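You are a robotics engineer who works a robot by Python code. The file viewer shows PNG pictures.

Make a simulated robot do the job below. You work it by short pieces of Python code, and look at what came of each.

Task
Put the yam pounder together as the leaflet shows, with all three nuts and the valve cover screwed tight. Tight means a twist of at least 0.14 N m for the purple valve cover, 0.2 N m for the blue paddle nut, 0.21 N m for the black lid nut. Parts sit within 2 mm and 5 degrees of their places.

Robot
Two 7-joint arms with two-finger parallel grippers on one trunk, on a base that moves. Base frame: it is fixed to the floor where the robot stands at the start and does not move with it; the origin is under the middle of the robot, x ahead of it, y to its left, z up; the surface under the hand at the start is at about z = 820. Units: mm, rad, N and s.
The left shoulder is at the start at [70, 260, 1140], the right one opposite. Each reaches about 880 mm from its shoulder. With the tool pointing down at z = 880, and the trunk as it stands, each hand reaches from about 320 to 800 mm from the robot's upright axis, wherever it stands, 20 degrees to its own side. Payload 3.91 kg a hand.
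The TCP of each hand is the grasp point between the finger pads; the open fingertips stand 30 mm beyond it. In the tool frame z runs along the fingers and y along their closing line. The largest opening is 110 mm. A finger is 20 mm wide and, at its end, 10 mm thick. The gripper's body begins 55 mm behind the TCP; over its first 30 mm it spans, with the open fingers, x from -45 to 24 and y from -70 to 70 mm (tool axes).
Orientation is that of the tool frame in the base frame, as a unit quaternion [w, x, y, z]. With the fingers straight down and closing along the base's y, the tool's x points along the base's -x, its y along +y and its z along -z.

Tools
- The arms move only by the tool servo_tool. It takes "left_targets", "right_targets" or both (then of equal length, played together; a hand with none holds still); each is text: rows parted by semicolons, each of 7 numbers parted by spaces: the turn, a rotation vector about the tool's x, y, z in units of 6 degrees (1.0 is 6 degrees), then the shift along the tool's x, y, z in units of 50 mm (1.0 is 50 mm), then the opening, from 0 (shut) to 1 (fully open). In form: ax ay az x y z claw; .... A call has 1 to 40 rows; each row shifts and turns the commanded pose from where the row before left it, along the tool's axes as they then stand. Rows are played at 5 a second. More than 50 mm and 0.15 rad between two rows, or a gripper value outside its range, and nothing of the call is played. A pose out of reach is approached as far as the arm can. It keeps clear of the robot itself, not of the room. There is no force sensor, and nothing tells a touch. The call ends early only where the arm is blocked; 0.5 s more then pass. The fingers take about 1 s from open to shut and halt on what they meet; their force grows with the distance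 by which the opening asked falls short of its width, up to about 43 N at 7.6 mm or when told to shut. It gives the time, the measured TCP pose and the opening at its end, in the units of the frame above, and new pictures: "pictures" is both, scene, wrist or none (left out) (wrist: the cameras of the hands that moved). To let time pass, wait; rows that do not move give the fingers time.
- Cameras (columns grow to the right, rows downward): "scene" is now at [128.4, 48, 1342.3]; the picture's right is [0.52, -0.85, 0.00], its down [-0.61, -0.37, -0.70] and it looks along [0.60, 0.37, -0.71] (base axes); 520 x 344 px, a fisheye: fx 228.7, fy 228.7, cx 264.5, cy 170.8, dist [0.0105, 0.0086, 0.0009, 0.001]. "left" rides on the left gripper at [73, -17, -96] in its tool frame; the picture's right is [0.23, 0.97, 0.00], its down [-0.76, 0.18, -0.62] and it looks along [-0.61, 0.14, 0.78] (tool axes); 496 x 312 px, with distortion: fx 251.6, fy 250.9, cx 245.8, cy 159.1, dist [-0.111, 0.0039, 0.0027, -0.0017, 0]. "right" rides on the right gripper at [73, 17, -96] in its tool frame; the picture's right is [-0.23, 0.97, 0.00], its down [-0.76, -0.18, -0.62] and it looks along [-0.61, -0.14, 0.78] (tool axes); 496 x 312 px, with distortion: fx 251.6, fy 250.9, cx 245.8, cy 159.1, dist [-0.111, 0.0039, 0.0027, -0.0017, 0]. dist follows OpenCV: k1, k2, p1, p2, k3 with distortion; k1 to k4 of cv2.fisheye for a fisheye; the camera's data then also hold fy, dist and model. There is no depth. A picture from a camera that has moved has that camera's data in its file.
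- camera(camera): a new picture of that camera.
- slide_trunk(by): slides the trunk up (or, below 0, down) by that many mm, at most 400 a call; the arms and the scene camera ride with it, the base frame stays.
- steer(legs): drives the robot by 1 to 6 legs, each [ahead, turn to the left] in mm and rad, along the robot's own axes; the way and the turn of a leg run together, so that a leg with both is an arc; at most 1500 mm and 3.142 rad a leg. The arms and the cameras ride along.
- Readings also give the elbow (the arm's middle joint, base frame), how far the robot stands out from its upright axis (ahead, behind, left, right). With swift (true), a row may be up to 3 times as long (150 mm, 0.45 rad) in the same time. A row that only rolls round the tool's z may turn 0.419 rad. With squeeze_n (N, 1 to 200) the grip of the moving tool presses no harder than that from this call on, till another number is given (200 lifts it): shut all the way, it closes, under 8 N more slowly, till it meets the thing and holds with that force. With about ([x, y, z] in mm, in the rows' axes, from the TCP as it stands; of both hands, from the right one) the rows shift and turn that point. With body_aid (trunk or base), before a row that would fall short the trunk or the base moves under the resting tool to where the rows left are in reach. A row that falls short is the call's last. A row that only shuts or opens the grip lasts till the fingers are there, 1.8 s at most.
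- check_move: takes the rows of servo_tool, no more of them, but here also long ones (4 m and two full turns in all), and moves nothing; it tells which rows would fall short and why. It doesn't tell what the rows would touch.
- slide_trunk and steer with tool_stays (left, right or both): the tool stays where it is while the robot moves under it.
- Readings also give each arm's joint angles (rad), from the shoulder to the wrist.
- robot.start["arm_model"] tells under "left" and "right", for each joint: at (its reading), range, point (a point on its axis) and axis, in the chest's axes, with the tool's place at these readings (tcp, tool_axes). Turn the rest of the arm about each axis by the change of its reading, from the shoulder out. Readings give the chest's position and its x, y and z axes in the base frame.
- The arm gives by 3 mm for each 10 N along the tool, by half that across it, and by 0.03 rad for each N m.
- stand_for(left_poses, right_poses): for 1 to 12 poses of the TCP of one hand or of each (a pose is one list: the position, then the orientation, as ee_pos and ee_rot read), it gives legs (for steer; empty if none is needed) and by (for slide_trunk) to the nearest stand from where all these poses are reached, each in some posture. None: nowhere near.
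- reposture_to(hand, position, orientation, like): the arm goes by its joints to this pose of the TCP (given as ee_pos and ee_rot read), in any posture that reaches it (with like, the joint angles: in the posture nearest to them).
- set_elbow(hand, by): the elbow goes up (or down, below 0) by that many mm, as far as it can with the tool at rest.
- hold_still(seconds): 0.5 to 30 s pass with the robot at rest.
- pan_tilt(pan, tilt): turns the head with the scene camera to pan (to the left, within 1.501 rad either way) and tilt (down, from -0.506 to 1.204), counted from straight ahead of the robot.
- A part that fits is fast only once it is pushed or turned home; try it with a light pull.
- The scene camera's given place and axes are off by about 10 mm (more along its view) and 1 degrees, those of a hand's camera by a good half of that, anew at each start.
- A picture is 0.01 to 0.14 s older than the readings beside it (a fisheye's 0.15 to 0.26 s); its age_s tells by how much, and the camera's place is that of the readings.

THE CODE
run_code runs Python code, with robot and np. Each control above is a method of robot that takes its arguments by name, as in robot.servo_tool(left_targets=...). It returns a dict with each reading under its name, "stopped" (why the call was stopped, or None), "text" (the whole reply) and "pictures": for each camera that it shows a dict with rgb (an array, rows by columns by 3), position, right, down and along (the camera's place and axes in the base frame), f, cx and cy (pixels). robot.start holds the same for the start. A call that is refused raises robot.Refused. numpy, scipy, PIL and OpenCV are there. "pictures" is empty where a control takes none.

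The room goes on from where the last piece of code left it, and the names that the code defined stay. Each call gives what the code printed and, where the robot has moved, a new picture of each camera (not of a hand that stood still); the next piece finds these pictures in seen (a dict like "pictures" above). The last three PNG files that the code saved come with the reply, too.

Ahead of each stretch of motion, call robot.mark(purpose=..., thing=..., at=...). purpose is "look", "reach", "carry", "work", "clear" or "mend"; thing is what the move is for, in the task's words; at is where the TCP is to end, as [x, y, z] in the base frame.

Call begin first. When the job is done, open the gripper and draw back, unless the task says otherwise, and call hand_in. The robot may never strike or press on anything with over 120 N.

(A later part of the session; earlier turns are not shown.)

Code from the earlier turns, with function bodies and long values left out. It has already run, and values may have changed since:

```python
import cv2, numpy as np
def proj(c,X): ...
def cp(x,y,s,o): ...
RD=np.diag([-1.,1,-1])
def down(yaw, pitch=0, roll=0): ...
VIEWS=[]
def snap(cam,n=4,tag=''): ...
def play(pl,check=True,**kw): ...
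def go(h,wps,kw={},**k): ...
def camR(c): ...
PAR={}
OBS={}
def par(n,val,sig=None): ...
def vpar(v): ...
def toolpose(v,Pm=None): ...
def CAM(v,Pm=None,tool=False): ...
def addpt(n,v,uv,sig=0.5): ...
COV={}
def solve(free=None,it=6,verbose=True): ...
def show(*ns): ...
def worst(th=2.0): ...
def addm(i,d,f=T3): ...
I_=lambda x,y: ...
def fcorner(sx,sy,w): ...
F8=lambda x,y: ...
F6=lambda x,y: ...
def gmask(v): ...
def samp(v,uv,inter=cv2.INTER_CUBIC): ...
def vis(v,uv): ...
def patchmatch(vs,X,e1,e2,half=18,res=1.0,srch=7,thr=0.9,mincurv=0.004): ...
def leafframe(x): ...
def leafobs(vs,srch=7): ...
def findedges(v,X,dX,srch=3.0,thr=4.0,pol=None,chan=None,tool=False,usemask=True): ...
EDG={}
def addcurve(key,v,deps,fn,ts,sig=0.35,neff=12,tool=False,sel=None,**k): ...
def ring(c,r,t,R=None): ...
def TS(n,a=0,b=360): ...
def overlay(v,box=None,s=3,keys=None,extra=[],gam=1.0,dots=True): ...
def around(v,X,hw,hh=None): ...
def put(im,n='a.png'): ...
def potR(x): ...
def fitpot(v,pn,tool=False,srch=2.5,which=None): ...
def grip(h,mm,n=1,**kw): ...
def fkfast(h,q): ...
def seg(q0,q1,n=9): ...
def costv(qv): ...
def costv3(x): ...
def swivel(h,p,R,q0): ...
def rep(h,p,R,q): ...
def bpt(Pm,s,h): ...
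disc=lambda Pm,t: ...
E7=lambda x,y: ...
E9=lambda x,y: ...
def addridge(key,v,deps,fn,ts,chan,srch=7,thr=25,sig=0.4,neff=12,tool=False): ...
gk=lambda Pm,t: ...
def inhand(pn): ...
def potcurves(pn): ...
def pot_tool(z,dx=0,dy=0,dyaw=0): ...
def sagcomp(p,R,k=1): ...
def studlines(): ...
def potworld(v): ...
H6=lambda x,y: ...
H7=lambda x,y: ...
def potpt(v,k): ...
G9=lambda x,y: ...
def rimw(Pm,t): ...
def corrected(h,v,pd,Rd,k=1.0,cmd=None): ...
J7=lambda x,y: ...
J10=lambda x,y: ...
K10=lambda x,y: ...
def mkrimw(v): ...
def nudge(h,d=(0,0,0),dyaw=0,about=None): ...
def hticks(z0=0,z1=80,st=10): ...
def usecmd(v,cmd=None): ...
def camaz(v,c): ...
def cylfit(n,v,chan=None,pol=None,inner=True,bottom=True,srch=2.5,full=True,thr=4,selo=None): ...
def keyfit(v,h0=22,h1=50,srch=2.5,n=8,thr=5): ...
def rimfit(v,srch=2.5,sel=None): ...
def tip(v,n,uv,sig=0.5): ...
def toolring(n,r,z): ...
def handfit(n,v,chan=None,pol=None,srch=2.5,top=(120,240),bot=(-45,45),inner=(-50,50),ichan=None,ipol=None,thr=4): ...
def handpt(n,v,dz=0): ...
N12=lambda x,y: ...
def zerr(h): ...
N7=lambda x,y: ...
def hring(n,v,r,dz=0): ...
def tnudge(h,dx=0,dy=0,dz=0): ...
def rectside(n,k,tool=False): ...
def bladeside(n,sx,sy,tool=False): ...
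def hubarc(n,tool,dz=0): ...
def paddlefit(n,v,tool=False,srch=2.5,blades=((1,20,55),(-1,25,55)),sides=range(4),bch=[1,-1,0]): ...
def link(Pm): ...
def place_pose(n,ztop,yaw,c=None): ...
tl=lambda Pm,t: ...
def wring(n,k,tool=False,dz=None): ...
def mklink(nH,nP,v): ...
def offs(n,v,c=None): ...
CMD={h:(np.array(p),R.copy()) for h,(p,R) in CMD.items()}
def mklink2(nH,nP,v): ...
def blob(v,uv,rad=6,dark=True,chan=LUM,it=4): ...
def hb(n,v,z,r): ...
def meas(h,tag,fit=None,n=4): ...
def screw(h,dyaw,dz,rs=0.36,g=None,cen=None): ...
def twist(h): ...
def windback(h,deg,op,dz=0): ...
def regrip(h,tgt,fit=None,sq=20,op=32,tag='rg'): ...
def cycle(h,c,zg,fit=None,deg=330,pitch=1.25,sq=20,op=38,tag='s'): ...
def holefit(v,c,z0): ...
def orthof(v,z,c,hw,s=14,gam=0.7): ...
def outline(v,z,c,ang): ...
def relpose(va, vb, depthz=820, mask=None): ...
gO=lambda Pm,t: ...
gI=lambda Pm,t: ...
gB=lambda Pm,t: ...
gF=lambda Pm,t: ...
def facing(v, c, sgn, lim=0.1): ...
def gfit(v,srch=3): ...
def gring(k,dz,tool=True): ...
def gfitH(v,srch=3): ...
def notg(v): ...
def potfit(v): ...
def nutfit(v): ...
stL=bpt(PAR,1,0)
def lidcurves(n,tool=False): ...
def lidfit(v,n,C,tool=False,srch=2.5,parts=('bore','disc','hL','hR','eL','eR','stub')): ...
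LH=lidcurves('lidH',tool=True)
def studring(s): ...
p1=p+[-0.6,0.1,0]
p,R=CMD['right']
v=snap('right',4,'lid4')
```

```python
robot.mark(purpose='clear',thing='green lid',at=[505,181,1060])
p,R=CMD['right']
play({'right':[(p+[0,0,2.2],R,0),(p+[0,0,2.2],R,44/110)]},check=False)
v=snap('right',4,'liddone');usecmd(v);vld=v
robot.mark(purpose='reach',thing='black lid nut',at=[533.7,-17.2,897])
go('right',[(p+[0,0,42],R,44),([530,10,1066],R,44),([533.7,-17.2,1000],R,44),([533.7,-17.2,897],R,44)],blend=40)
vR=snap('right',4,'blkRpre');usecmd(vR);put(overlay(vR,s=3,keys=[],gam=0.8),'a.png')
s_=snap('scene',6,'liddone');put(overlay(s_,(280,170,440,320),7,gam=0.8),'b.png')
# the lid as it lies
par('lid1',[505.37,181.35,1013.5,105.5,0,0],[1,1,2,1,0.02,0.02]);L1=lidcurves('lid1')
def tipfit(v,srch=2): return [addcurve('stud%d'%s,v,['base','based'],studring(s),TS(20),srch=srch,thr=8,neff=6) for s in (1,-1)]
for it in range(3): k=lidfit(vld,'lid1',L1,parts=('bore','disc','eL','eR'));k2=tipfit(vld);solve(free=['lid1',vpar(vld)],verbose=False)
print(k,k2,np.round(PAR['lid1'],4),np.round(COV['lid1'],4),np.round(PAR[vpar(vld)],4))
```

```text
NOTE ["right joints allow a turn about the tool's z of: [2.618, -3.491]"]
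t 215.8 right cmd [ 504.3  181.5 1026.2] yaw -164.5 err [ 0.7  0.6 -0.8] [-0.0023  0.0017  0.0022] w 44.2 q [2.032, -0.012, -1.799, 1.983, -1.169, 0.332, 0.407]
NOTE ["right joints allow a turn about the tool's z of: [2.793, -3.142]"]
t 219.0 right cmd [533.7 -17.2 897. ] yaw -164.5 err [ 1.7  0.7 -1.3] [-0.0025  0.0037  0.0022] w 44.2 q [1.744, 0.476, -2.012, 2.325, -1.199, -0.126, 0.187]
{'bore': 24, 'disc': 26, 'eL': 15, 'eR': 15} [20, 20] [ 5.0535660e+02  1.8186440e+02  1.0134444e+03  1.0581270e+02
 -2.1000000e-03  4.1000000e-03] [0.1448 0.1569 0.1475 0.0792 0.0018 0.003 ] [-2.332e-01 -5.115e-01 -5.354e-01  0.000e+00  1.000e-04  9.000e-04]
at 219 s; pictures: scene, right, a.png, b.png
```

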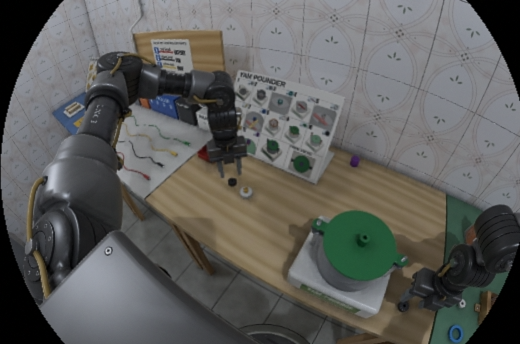

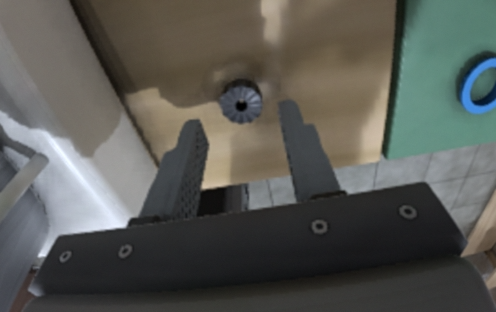

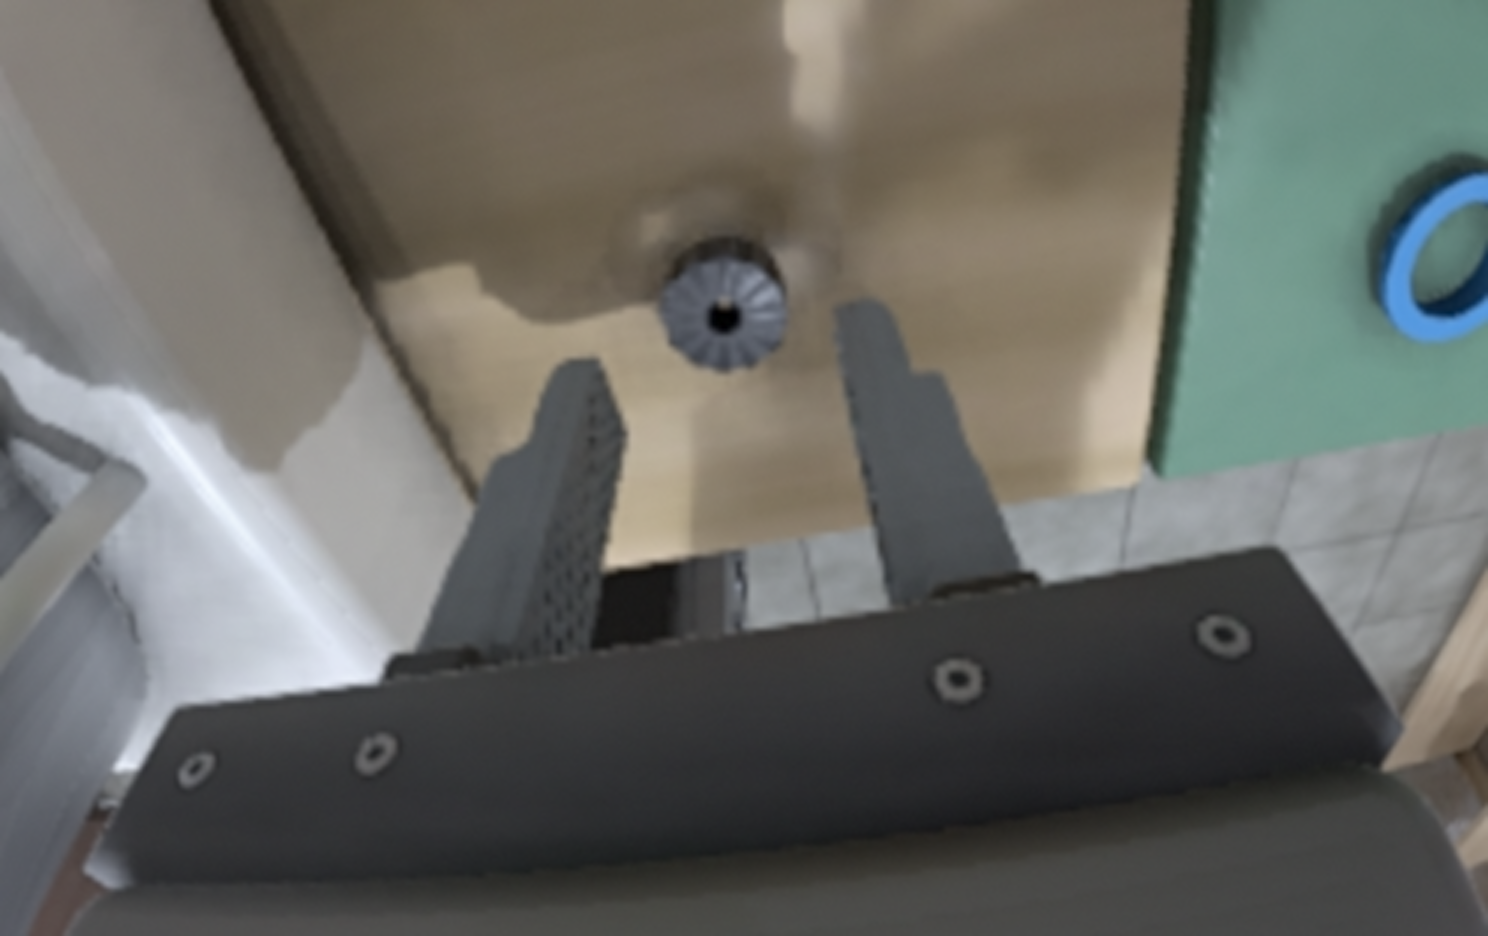

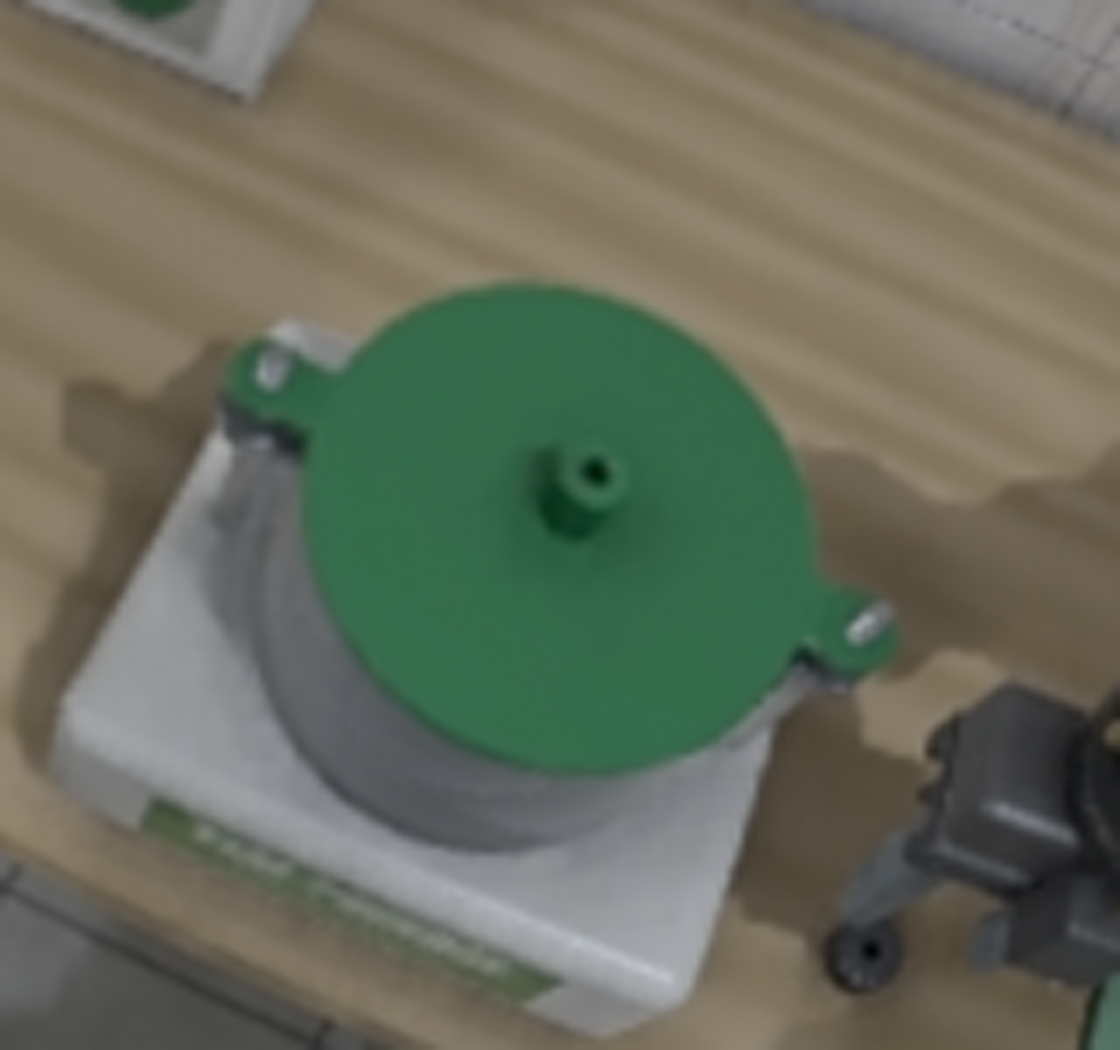

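```python
vL2=snap('left',4,'blkLpre2');usecmd(vL2)
par('nL',[499.7,617.5,837,13.3,4.0],[3,3,3,1,0.3]);par('nR',[533.7,-17.2,837,13.3,4.0],[3,3,3,1,0.3])
def nfit(v,n,tool=False,srch=2.5,outer=True):
    c=CAM(v,tool=tool);C0=PAR[n][:3] if not tool else RD@PAR[n][:3]
    k=addcurve(n+'h',v,[n],wring(n,4,tool),TS(24),srch=srch,thr=3,usemask=False,neff=8,tool=tool)
    def far(X,uv):
        nn=X[:,:2]-C0[:2];nn/=np.linalg.norm(nn,axis=1,keepdims=True);d=c['position'][:2]-C0[:2];return nn@d/np.linalg.norm(d)<0.1
    k2=addcurve(n+'o',v,[n],wring(n,3,tool),TS(48),srch=srch,thr=5,neff=5,tool=tool,sel=far) if outer else 0
    return k,k2
def goodviews(X,dmax=330):
    o=[]
    for w in VIEWS:
        if w['cam']=='scene': continue
        c=CAM(w);uv=proj(c,ring(np.array(X),16,TS(8)))
        if vis(w,uv[None]).all() and np.linalg.norm(c['position']-X)<dmax: o.append((w['id'],w['tag'],int(np.linalg.norm(c['position']-X))))
    return o
print(goodviews([499.7,617.5,837]));print(goodviews([533.7,-17.2,837]));print(goodviews([505.9,551.3,844]))
```

```text
[(27, 'redpre', 255), (53, 'bluepre', 274), (55, 'bluepre2', 270), (60, 'bluepre3', 272), (101, 'blkLpre', 172), (112, 'blkLpre2', 172)]
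[(33, 'teal2', 327), (34, 'teal3', 319), (35, 'teal4', 291), (36, 'teal5', 289), (37, 'teal6', 285), (38, 'teal7', 286), (39, 'teal8', 285), (63, 'yel2', 326), (64, 'yel3', 315), (75, 'blu6', 328), (79, 'blu9', 328), (82, 'blu11', 329), (85, 'blu20e', 327), (88, 'blu21e', 328), (89, 'blu_t0', 328), (90, 'blu_t1', 329), (110, 'blkRpre', 176)]
[(8, 'potpre', 311), (27, 'redpre', 276), (47, 'spacerpre', 185), (49, 'spgrip', 137)]
at 219 s; pictures: none, as the robot has not moved
```

```python
LV=[vL2,VIEWS[27],VIEWS[53],VIEWS[60]];RV=[vR,vld,VIEWS[37],VIEWS[64],VIEWS[75],VIEWS[88]]
for it in range(3):
    a=[nfit(w,'nL') for w in LV];b=[nfit(w,'nR') for w in RV];solve(free=['nL','nR',vpar(vL2),vpar(vR)])
print(a,b)
for n,w in(('nL',vL2),('nR',vR)): print(n,np.round(PAR[n],2),np.round(COV[n],2),'hand',np.round(toolpose(w)[0],2),np.round(toolpose(w)[0]-CMD[w['cam']][0],2))
put(np.vstack([np.hstack([overlay(w,around(w,PAR[n][:3],30),6,keys=[n],gam=0.6,dots=False) for w in ws[:4]]) for n,ws in(('nL',LV),('nR',RV))]),'a.png')
```

```text
cost 193.4 n 473 params 22
cost 151.6 n 489 params 22
cost 150.6 n 489 params 22
[(24, 26), (24, 26), (24, 25), (24, 25)] [(24, 24), (24, 25), (24, 23), (24, 25), (24, 25), (24, 25)]
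nL [499.59 617.23 837.06  14.21   3.62] [0.31 0.19 0.37 0.1  0.06] hand [500.05 618.34 896.15] [ 0.35  0.84 -0.85]
nR [533.26 -17.02 837.44  14.05   3.74] [0.07 0.16 0.2  0.08 0.05] hand [535.4  -17.51 895.85] [ 1.7  -0.31 -1.15]
at 219 s; pictures: a.png
```

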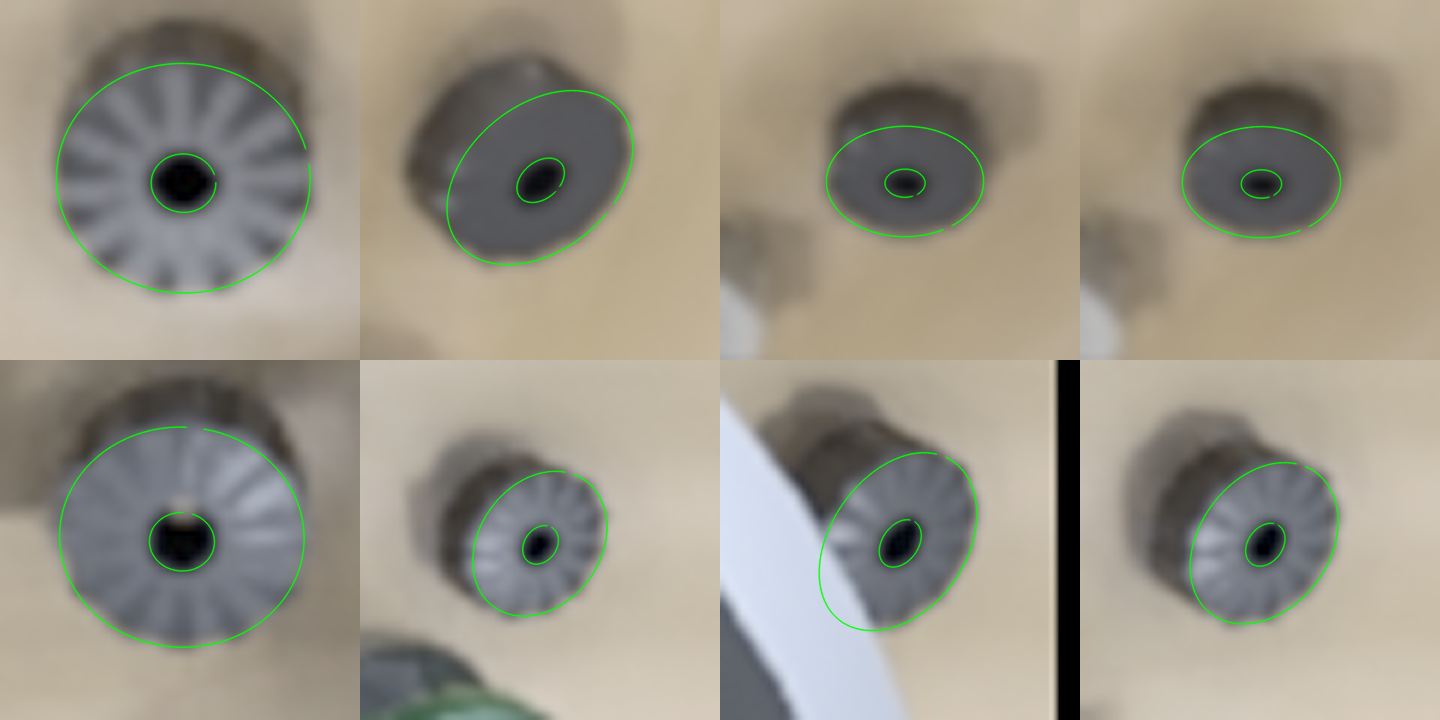

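```python
robot.mark(purpose='reach',thing='black lid nut',at=[499.6,617.2,853])
go('left',[([499.35,616.7,854],down(240),44)],step=14)
grip('left',0,squeeze_n=20)
v=snap('left',4,'blkLgrip');usecmd(v);vLg=v
p0,R0=toolpose(v);c0=RD@(R0.T@(PAR['nL'][:3]-p0));print(c0)
par('nLH',[c0[0],0,c0[2],14.1,3.75],[0.8,0.5,1.0,0.2,0.2])
for it in range(3): k=nfit(v,'nLH',tool=True);solve(free=['nLH'],verbose=False)
print(k,np.round(PAR['nLH'],2),np.round(COV['nLH'],2))
put(overlay(v,(190,80,300,180),9,keys=['nLH'],gam=0.6),'a.png')
```

```text
NOTE ["left joints allow a turn about the tool's z of: [2.967, -2.967]"]
t 220.7 left cmd [499.4 616.7 854. ] yaw -120.0 err [ 0.5  1.1 -0.1] [ 0.0055 -0.0015  0.0018] w 44.6 q [1.738, 0.922, -2.155, 1.714, -1.112, 0.031, 0.007]
NOTE ["left joints allow a turn about the tool's z of: [2.967, -2.967]"]
t 222.1 left cmd [499.4 616.7 854. ] yaw -120.0 err [-0.6  0.5 -0.5] [ 0.0055 -0.0015  0.0018] w 28.5 q [1.737, 0.922, -2.155, 1.712, -1.112, 0.031, 0.007]
[ -0.16971909   0.20187592 -16.88462239]
(24, 14) [ -0.13   0.15 -16.42  14.17   3.89] [0.48 0.12 0.69 0.13 0.07]
at 222 s; pictures: scene, left, a.png
```

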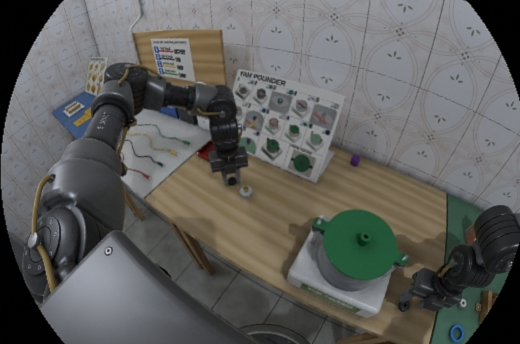

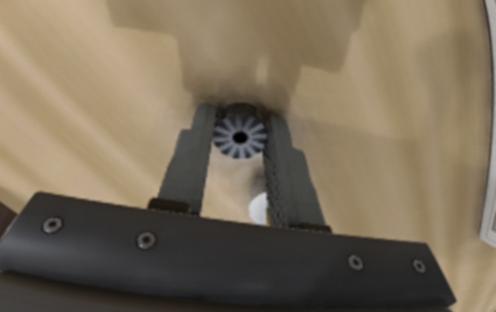

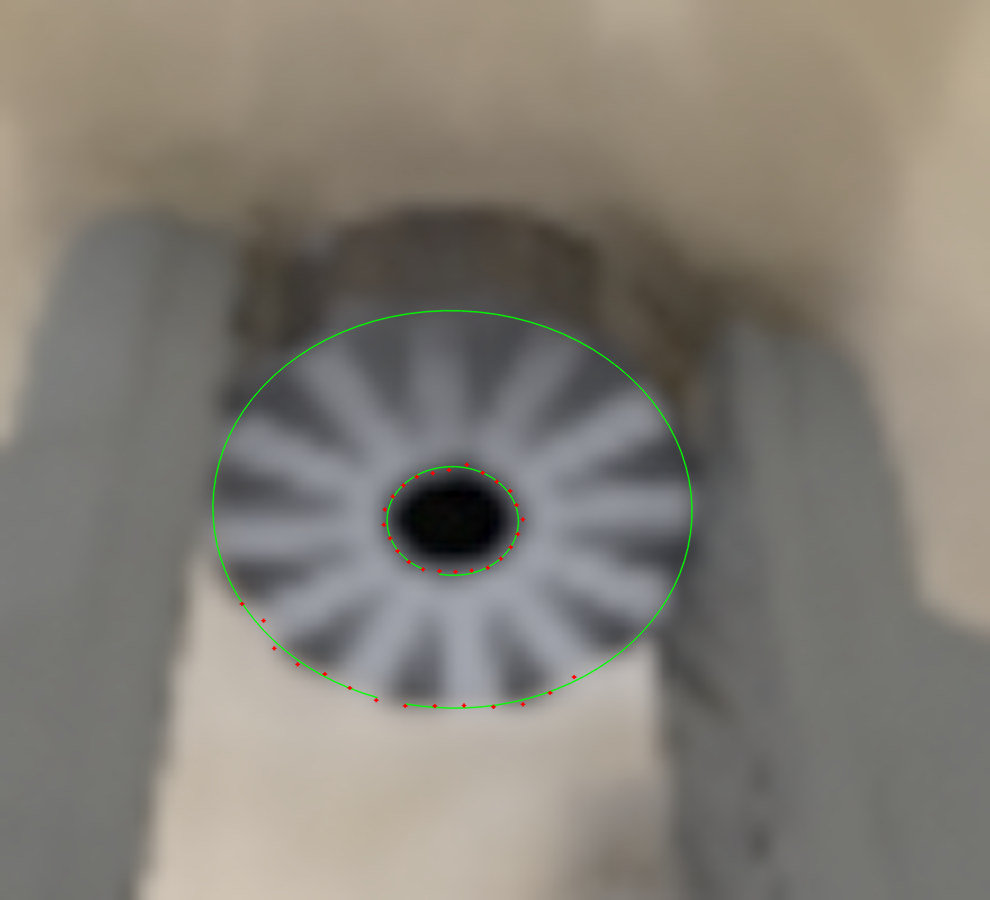

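```python
robot.mark(purpose='carry',thing='black lid nut',at=[479.2,275.6,1033])
pp,Rp=place_pose('nLH',1005.9+16.8,-28,c=stL[:2]);print(pp)
go('left',[([499,614,900],down(240),0),([490,480,1075],down(280),0),(np.r_[pp[:2],1092],Rp,0),(np.r_[pp[:2],1076],Rp,0)],blend=50,rstep=0.15)
v=snap('left',4,'blkLhover');usecmd(v);vh=v
put(overlay(v,s=3,keys=[],gam=0.7,extra=studlines()+[f(PAR,TS(60)) for f in L1.values()]),'a.png')
```

```text
[ 479.26845896  275.44607865 1039.1246144 ]
NOTE ["left joints allow a turn about the tool's z of: [5.76, -0.175]"]
t 226.0 left cmd [ 479.3  275.4 1076. ] yaw -28.0 err [ 1.1 -1.  -0.6] [ 0.0039 -0.001  -0.0042] w 28.2 q [2.194, 0.278, -1.824, 2.21, -1.148, 0.433, 2.787]
at 226 s; pictures: scene, left, a.png
```

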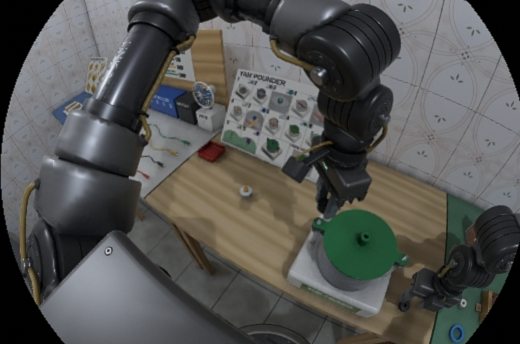

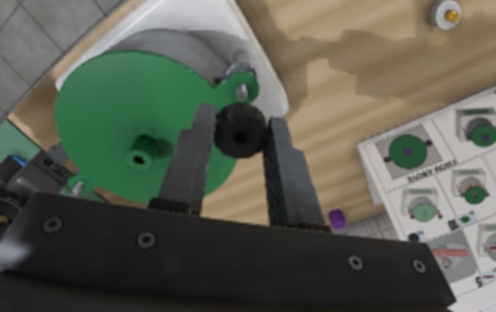

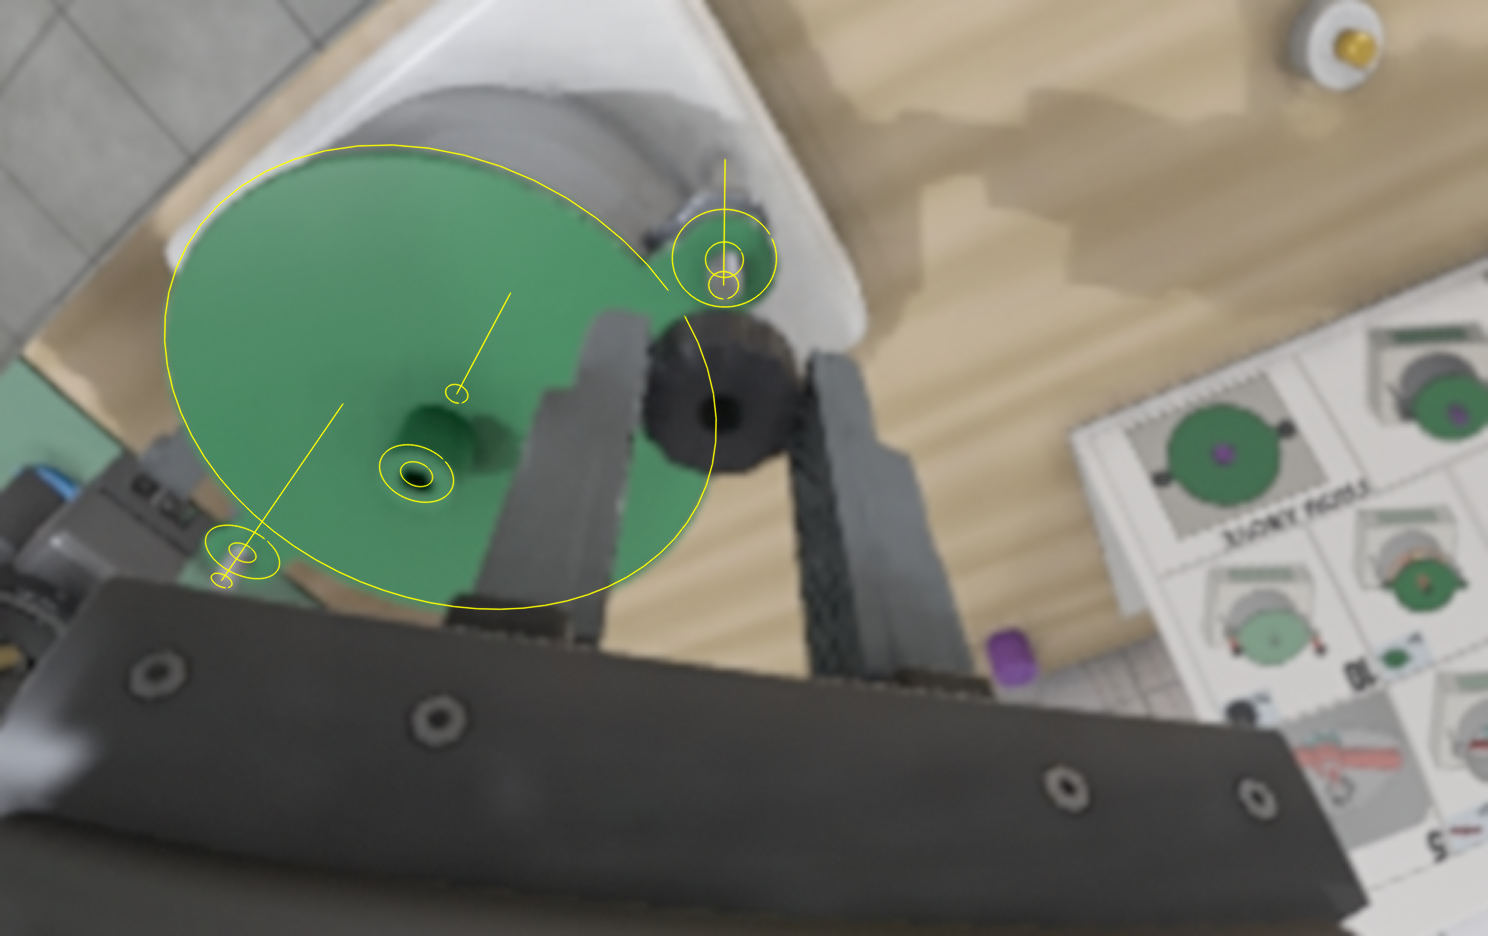

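```python
put(np.hstack([overlay(vh,(215,55,270,115),13,keys=[],gam=0.7),overlay(vh,(215,55,270,115),13,keys=[],gam=0.7,extra=studlines()+[L1['eL'](PAR,TS(60)),L1['hL'](PAR,TS(60))])]),'a.png')
put(overlay(vh,(40,35,200,210),7,keys=[],gam=0.7,extra=[f(PAR,TS(60)) for f in L1.values()]),'b.png')
```

```text
at 226 s; pictures: a.png, b.png
```

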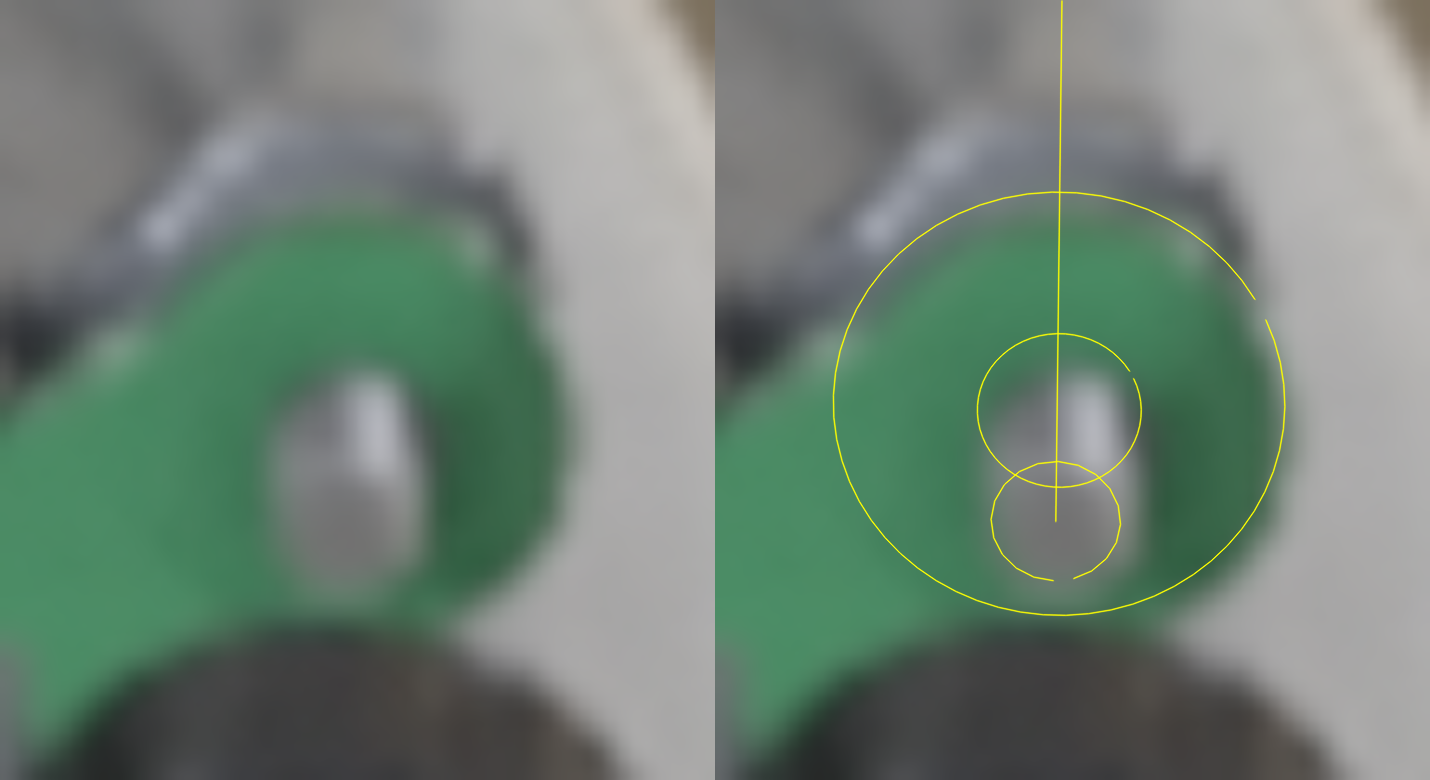

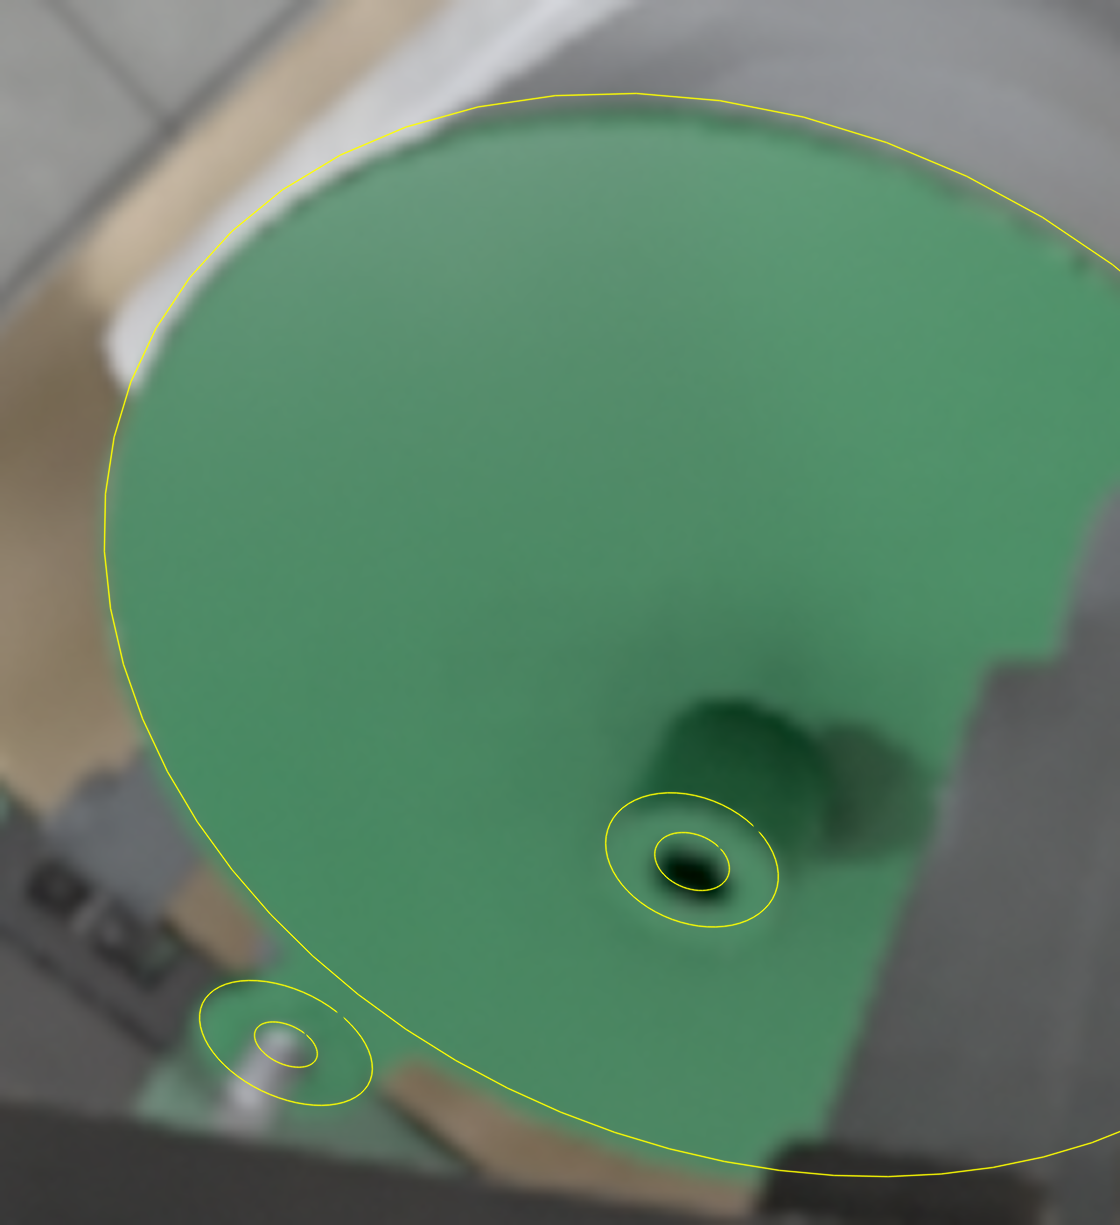

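```python
GRN=[-0.7,1,-0.3]
def lid1fit(v,srch=3):
    c=CAM(v)['position'];C0=PAR['lid1'][:3]
    a=addcurve('lid1bore',v,['lid1','lidd'],L1['bore'],TS(24),srch=2.2,thr=4,neff=6)
    ts=TS(90);ts=ts[abs(np.sin(ts))>0.25]
    b=addcurve('lid1disc',v,['lid1','lidd'],L1['disc'],ts,srch=srch,chan=GRN,thr=3,neff=12,sig=0.45)
    return a,b
tip(vh,'stLT',cp(346,540,13,(215,55)),0.5)
for it in range(3):
    k=lid1fit(vh);solve(free=[vpar(vh)],verbose=False)
print(k,np.round(PAR[vpar(vh)],4));offs('nLH',vh,stL)
for it in range(3):
    k=lid1fit(vh,2);solve(free=[vpar(vh),'lid1','lidd',vpar(vld)],verbose=False)
print(k,np.round(PAR[vpar(vh)],4),np.round(PAR['lid1'],3),np.round(PAR['lidd'],2));offs('nLH',vh,stL)
for it in range(2): k=nfit(vh,'nLH',tool=True,outer=False)
print([ (k,np.round(np.median(abs(OBS[k][1](PAR))),2)) for k in OBS if k[1]==vh['id']])
put(overlay(vh,(40,35,290,210),5,keys=['lid1','nLH'],gam=0.7,extra=studlines()),'b.png')
```

```text
(24, 52) [-1.1522e+00  1.1980e-01 -8.6690e-01  1.6000e-03  1.0000e-03 -1.0000e-03]
offset world [ -0.87  -0.18 158.81] tool [ 0.69 -0.57 -0.  ] yaw -28.18 hand-cmd [-0.88 -0.24 -1.08] tilt [0.0003 0.0037]
(24, 53) [-9.474e-01  7.420e-02 -7.269e-01  1.100e-03  8.000e-04 -7.000e-04] [ 5.055320e+02  1.819080e+02  1.013643e+03  1.058490e+02 -3.000000e-03
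  3.000000e-03] [ 97.88 -21.21   4.71  12.82  80.72  10.     4.23 -22.27]
offset world [ -0.67  -0.23 158.95] tool [ 0.48 -0.52 -0.  ] yaw -28.16 hand-cmd [-0.67 -0.28 -0.94] tilt [0.0004 0.0032]
[(('stLT', 114), np.float64(0.57)), (('lid1bore', 114), np.float64(0.44)), (('lid1disc', 114), np.float64(0.33)), (('nLHh', 114), np.float64(0.46))]
at 226 s; pictures: b.png
```

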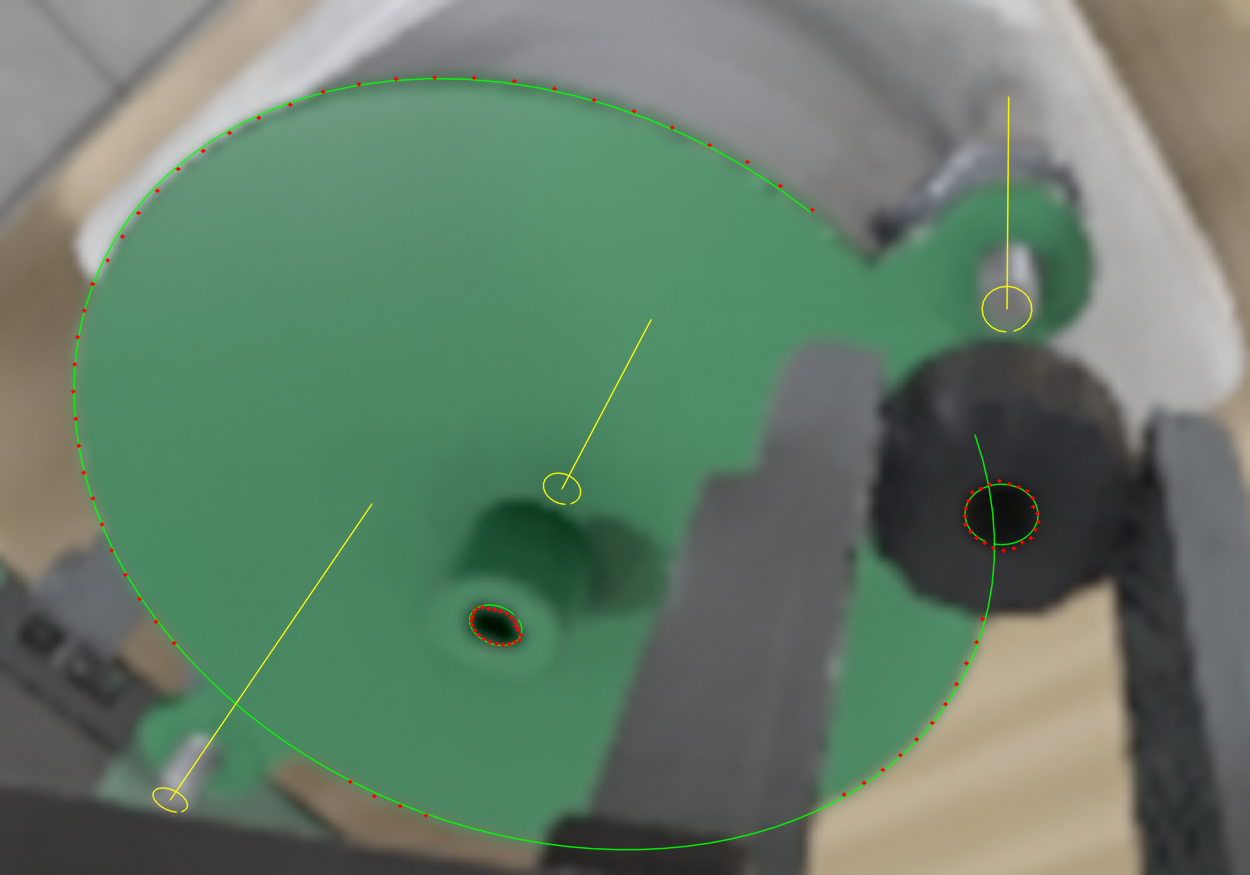

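```python
p,R=CMD['left']
go('left',[(np.r_[p[:2]+[0.7,0.2],1043],R,0)],step=14)
v=meas('left','blkL2',fit=lambda v:lid1fit(v,2.5));offs('nLH',v,stL)
put(overlay(v,(20,35,290,210),5,keys=['lid1'],gam=0.7,extra=studlines()),'b.png')
```

```text
NOTE ["left joints allow a turn about the tool's z of: [5.76, -0.175]"]
t 227.4 left cmd [ 480.   275.6 1043. ] yaw -28.0 err [ 0.7 -0.1 -0.3] [ 0.0015 -0.0024 -0.0042] w 28.2 q [2.121, 0.265, -1.855, 2.227, -1.143, 0.335, 2.798]
  meas blkL2 (24, 46) [ 479.85  275.69 1042.14] -cmd [-0.12  0.05 -0.86] rot [ 0.0017 -0.0027 -0.0035]
offset world [  0.63   0.27 126.02] tool [-0.43  0.54  0.  ] yaw -28.2 hand-cmd [-0.12  0.05 -0.86] tilt [0.0027 0.0017]
at 227 s; pictures: scene, left, b.png
```

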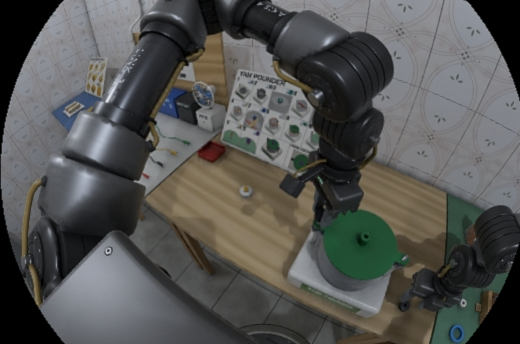

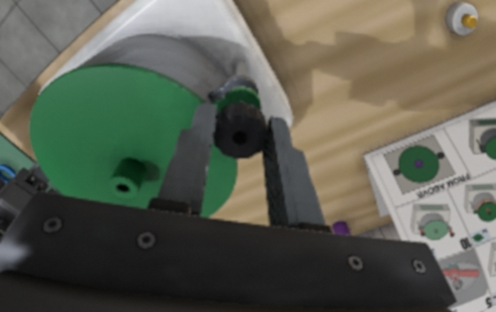

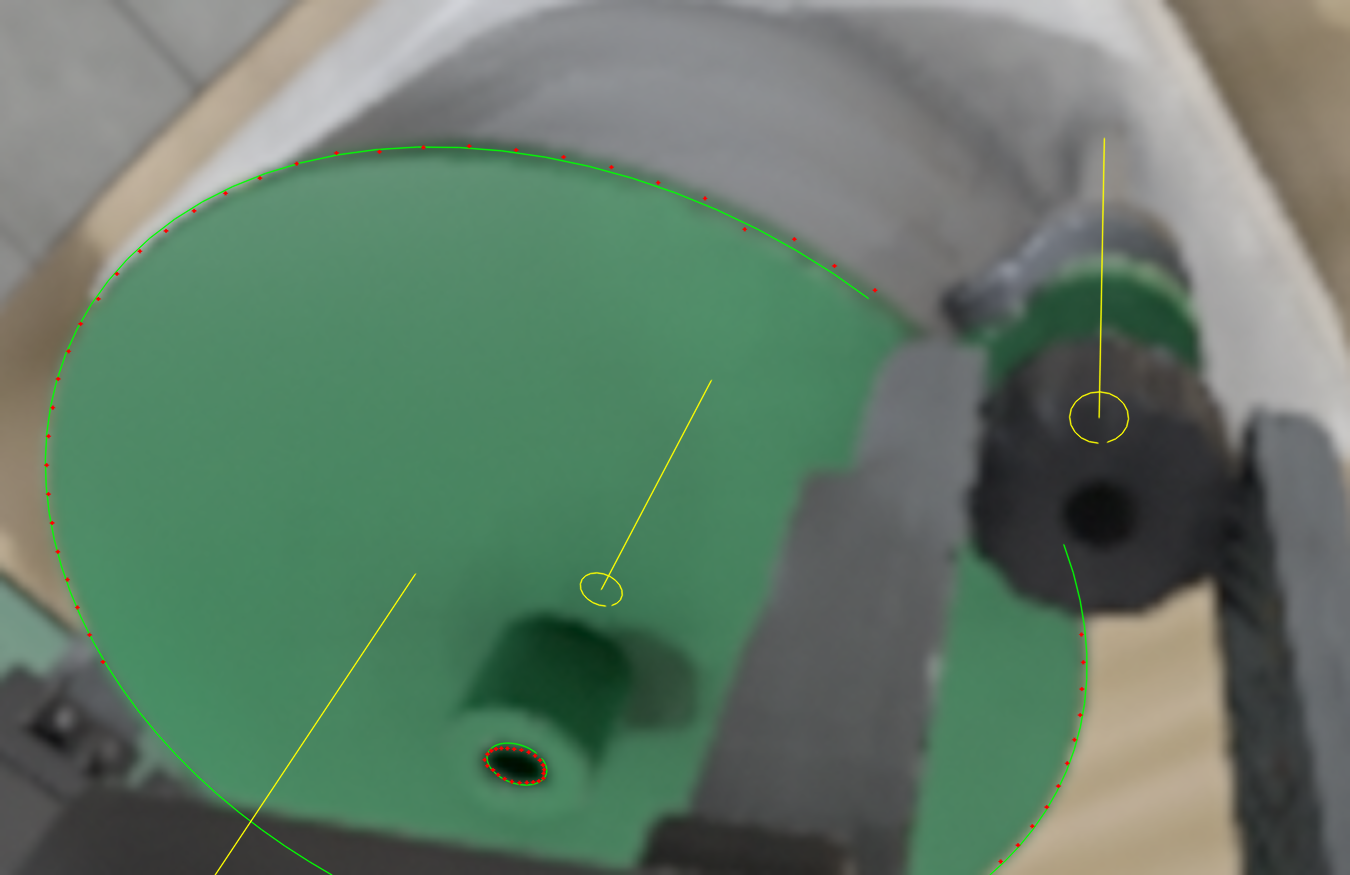

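```python
robot.mark(purpose='work',thing='black lid nut',at=[479.3,275.5,1026])
p,R=CMD['left'];c=p[:2]+[-0.35,-0.2]
play({'left':[(np.r_[c,z],R,0) for z in (1041.5,1039.5,1037.5,1035.5)]},check=False)
for z in (1033,1030.5):
    if zerr('left')>1.0: break
    play({'left':[(np.r_[c,z],R,0)]},check=False)
v=meas('left','blkL3',fit=lambda v:lid1fit(v,2.5));offs('nLH',v,stL)
put(overlay(v,(20,35,290,210),5,keys=['lid1'],gam=0.7,extra=studlines()),'b.png')
```

```text
NOTE ["left joints allow a turn about the tool's z of: [5.76, -0.175]"]
t 228.5 left cmd [ 479.6  275.4 1035.5] yaw -28.0 err [-0.2 -0.1 -2.6] [ 0.0015 -0.0024 -0.0022] w 28.2 q [2.103, 0.262, -1.862, 2.232, -1.141, 0.312, 2.803]
NOTE ["left joints allow a turn about the tool's z of: [5.76, -0.175]"]
t 229.0 left cmd [ 479.6  275.4 1033. ] yaw -28.0 err [-0.2  0.3 -0.2] [-0.0005 -0.0019 -0.0042] w 28.3 q [2.098, 0.26, -1.864, 2.232, -1.141, 0.307, 2.801]
NOTE ["left joints allow a turn about the tool's z of: [5.76, -0.175]"]
t 229.4 left cmd [ 479.6  275.4 1030.5] yaw -28.0 err [-0.3  0.3  2.3] [ 0.0015 -0.0024 -0.0042] w 28.2 q [2.096, 0.26, -1.864, 2.231, -1.141, 0.305, 2.801]
  meas blkL3 (10, 44) [ 479.26  275.94 1031.71] -cmd [-0.36  0.5   1.21] rot [ 0.0019 -0.0016 -0.0028]
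offset world [2.000e-02 5.300e-01 1.156e+02] tool [0.23 0.48 0.  ] yaw -28.16 hand-cmd [-0.36  0.5   1.21] tilt [0.0016 0.0019]
at 229 s; pictures: scene, left, b.png
```

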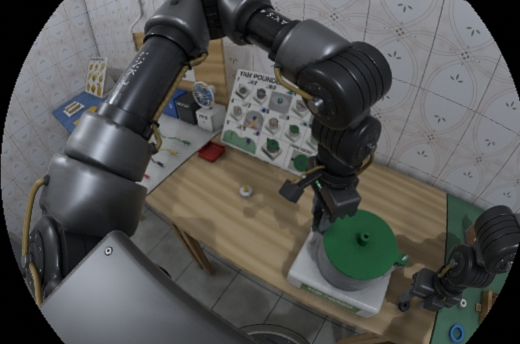

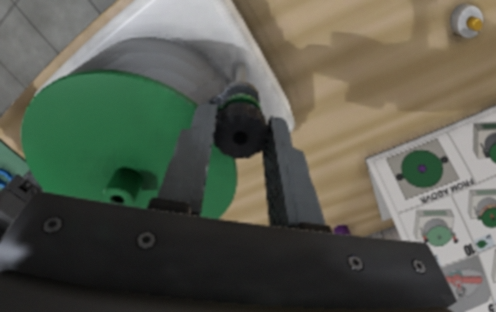

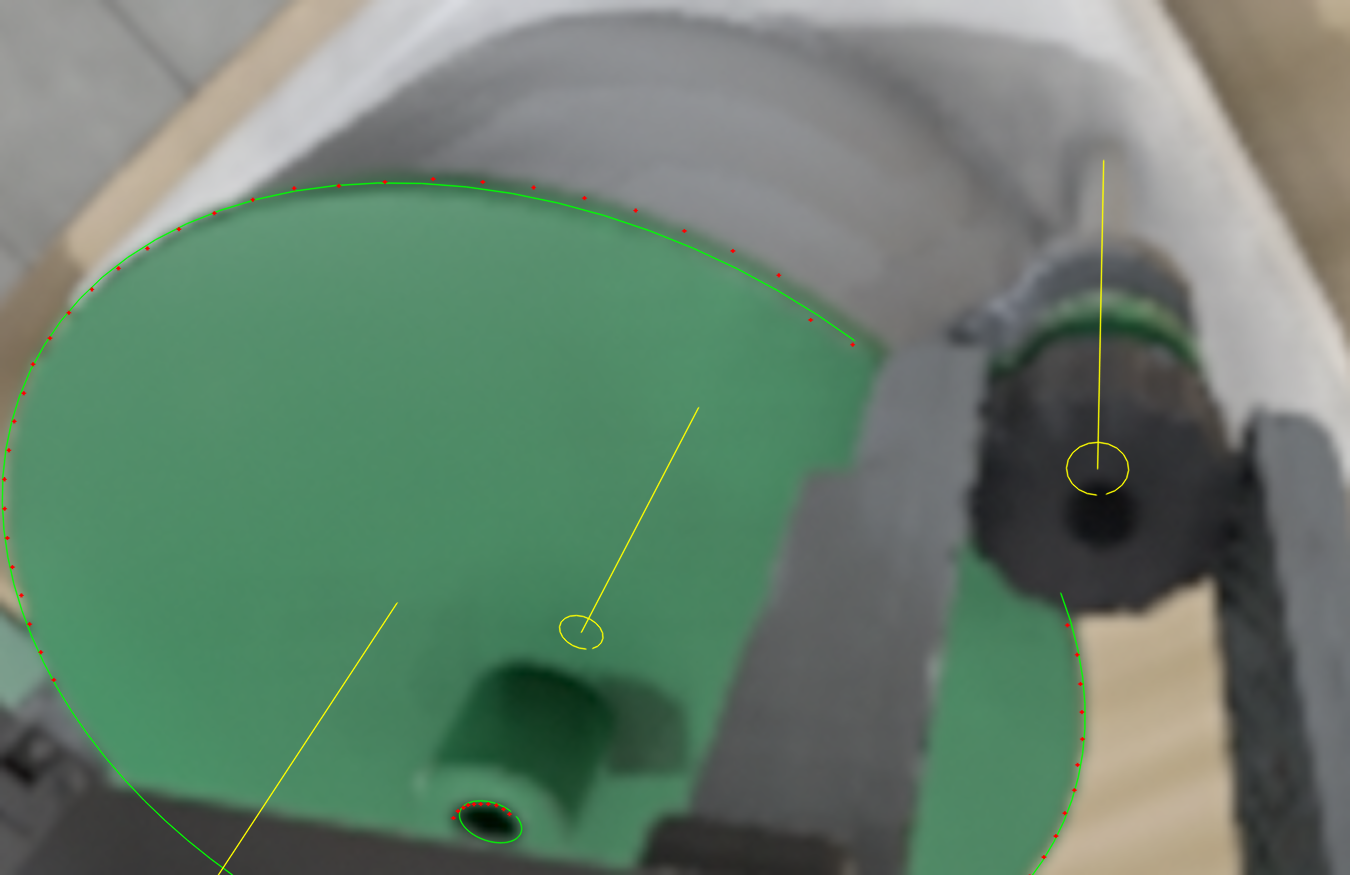

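```python
lf=lambda v:lid1fit(v,2.5)
def nuttop(v,c,z0):
    o,k=holefit(v,c,z0);EDG.pop(('nzh',v['id']),None);return o
v0=v;print('top',np.round(nuttop(v0,stL[:2],1015.5),2))
play({'left':screw('left',-330,-0.9,rs=0.38)},check=True)
v=meas('left','blkL4',fit=lf);print('top',np.round(nuttop(v,stL[:2],1014.5),2))
put(overlay(v,s=3,keys=['lid1'],gam=0.7,extra=studlines()),'b.png')
put(np.hstack([overlay(w,(205,80,280,170),10,keys=[],gam=0.5) for w in (v0,v)]),'a.png')
```

```text
top [ 479.37  276.11 1015.22    4.09]
NOTE ["left joints allow a turn about the tool's z of: [0.0, -5.934]"]
t 233.3 left cmd [ 479.6  275.4 1029.6] yaw 2.0 err [-0.4 -0.   1.3] [ 0.0021 -0.004   0.0051] w 28.2 q [2.175, 0.229, -1.984, 2.232, -1.011, 0.307, -2.948]
  meas blkL4 (24, 13) [ 479.76  275.59 1030.14] -cmd [0.15 0.14 0.54] rot [ 0.0017 -0.0025  0.0057]
top [ 479.22  275.81 1014.59    3.82]
at 233 s; pictures: scene, left, b.png, a.png
```

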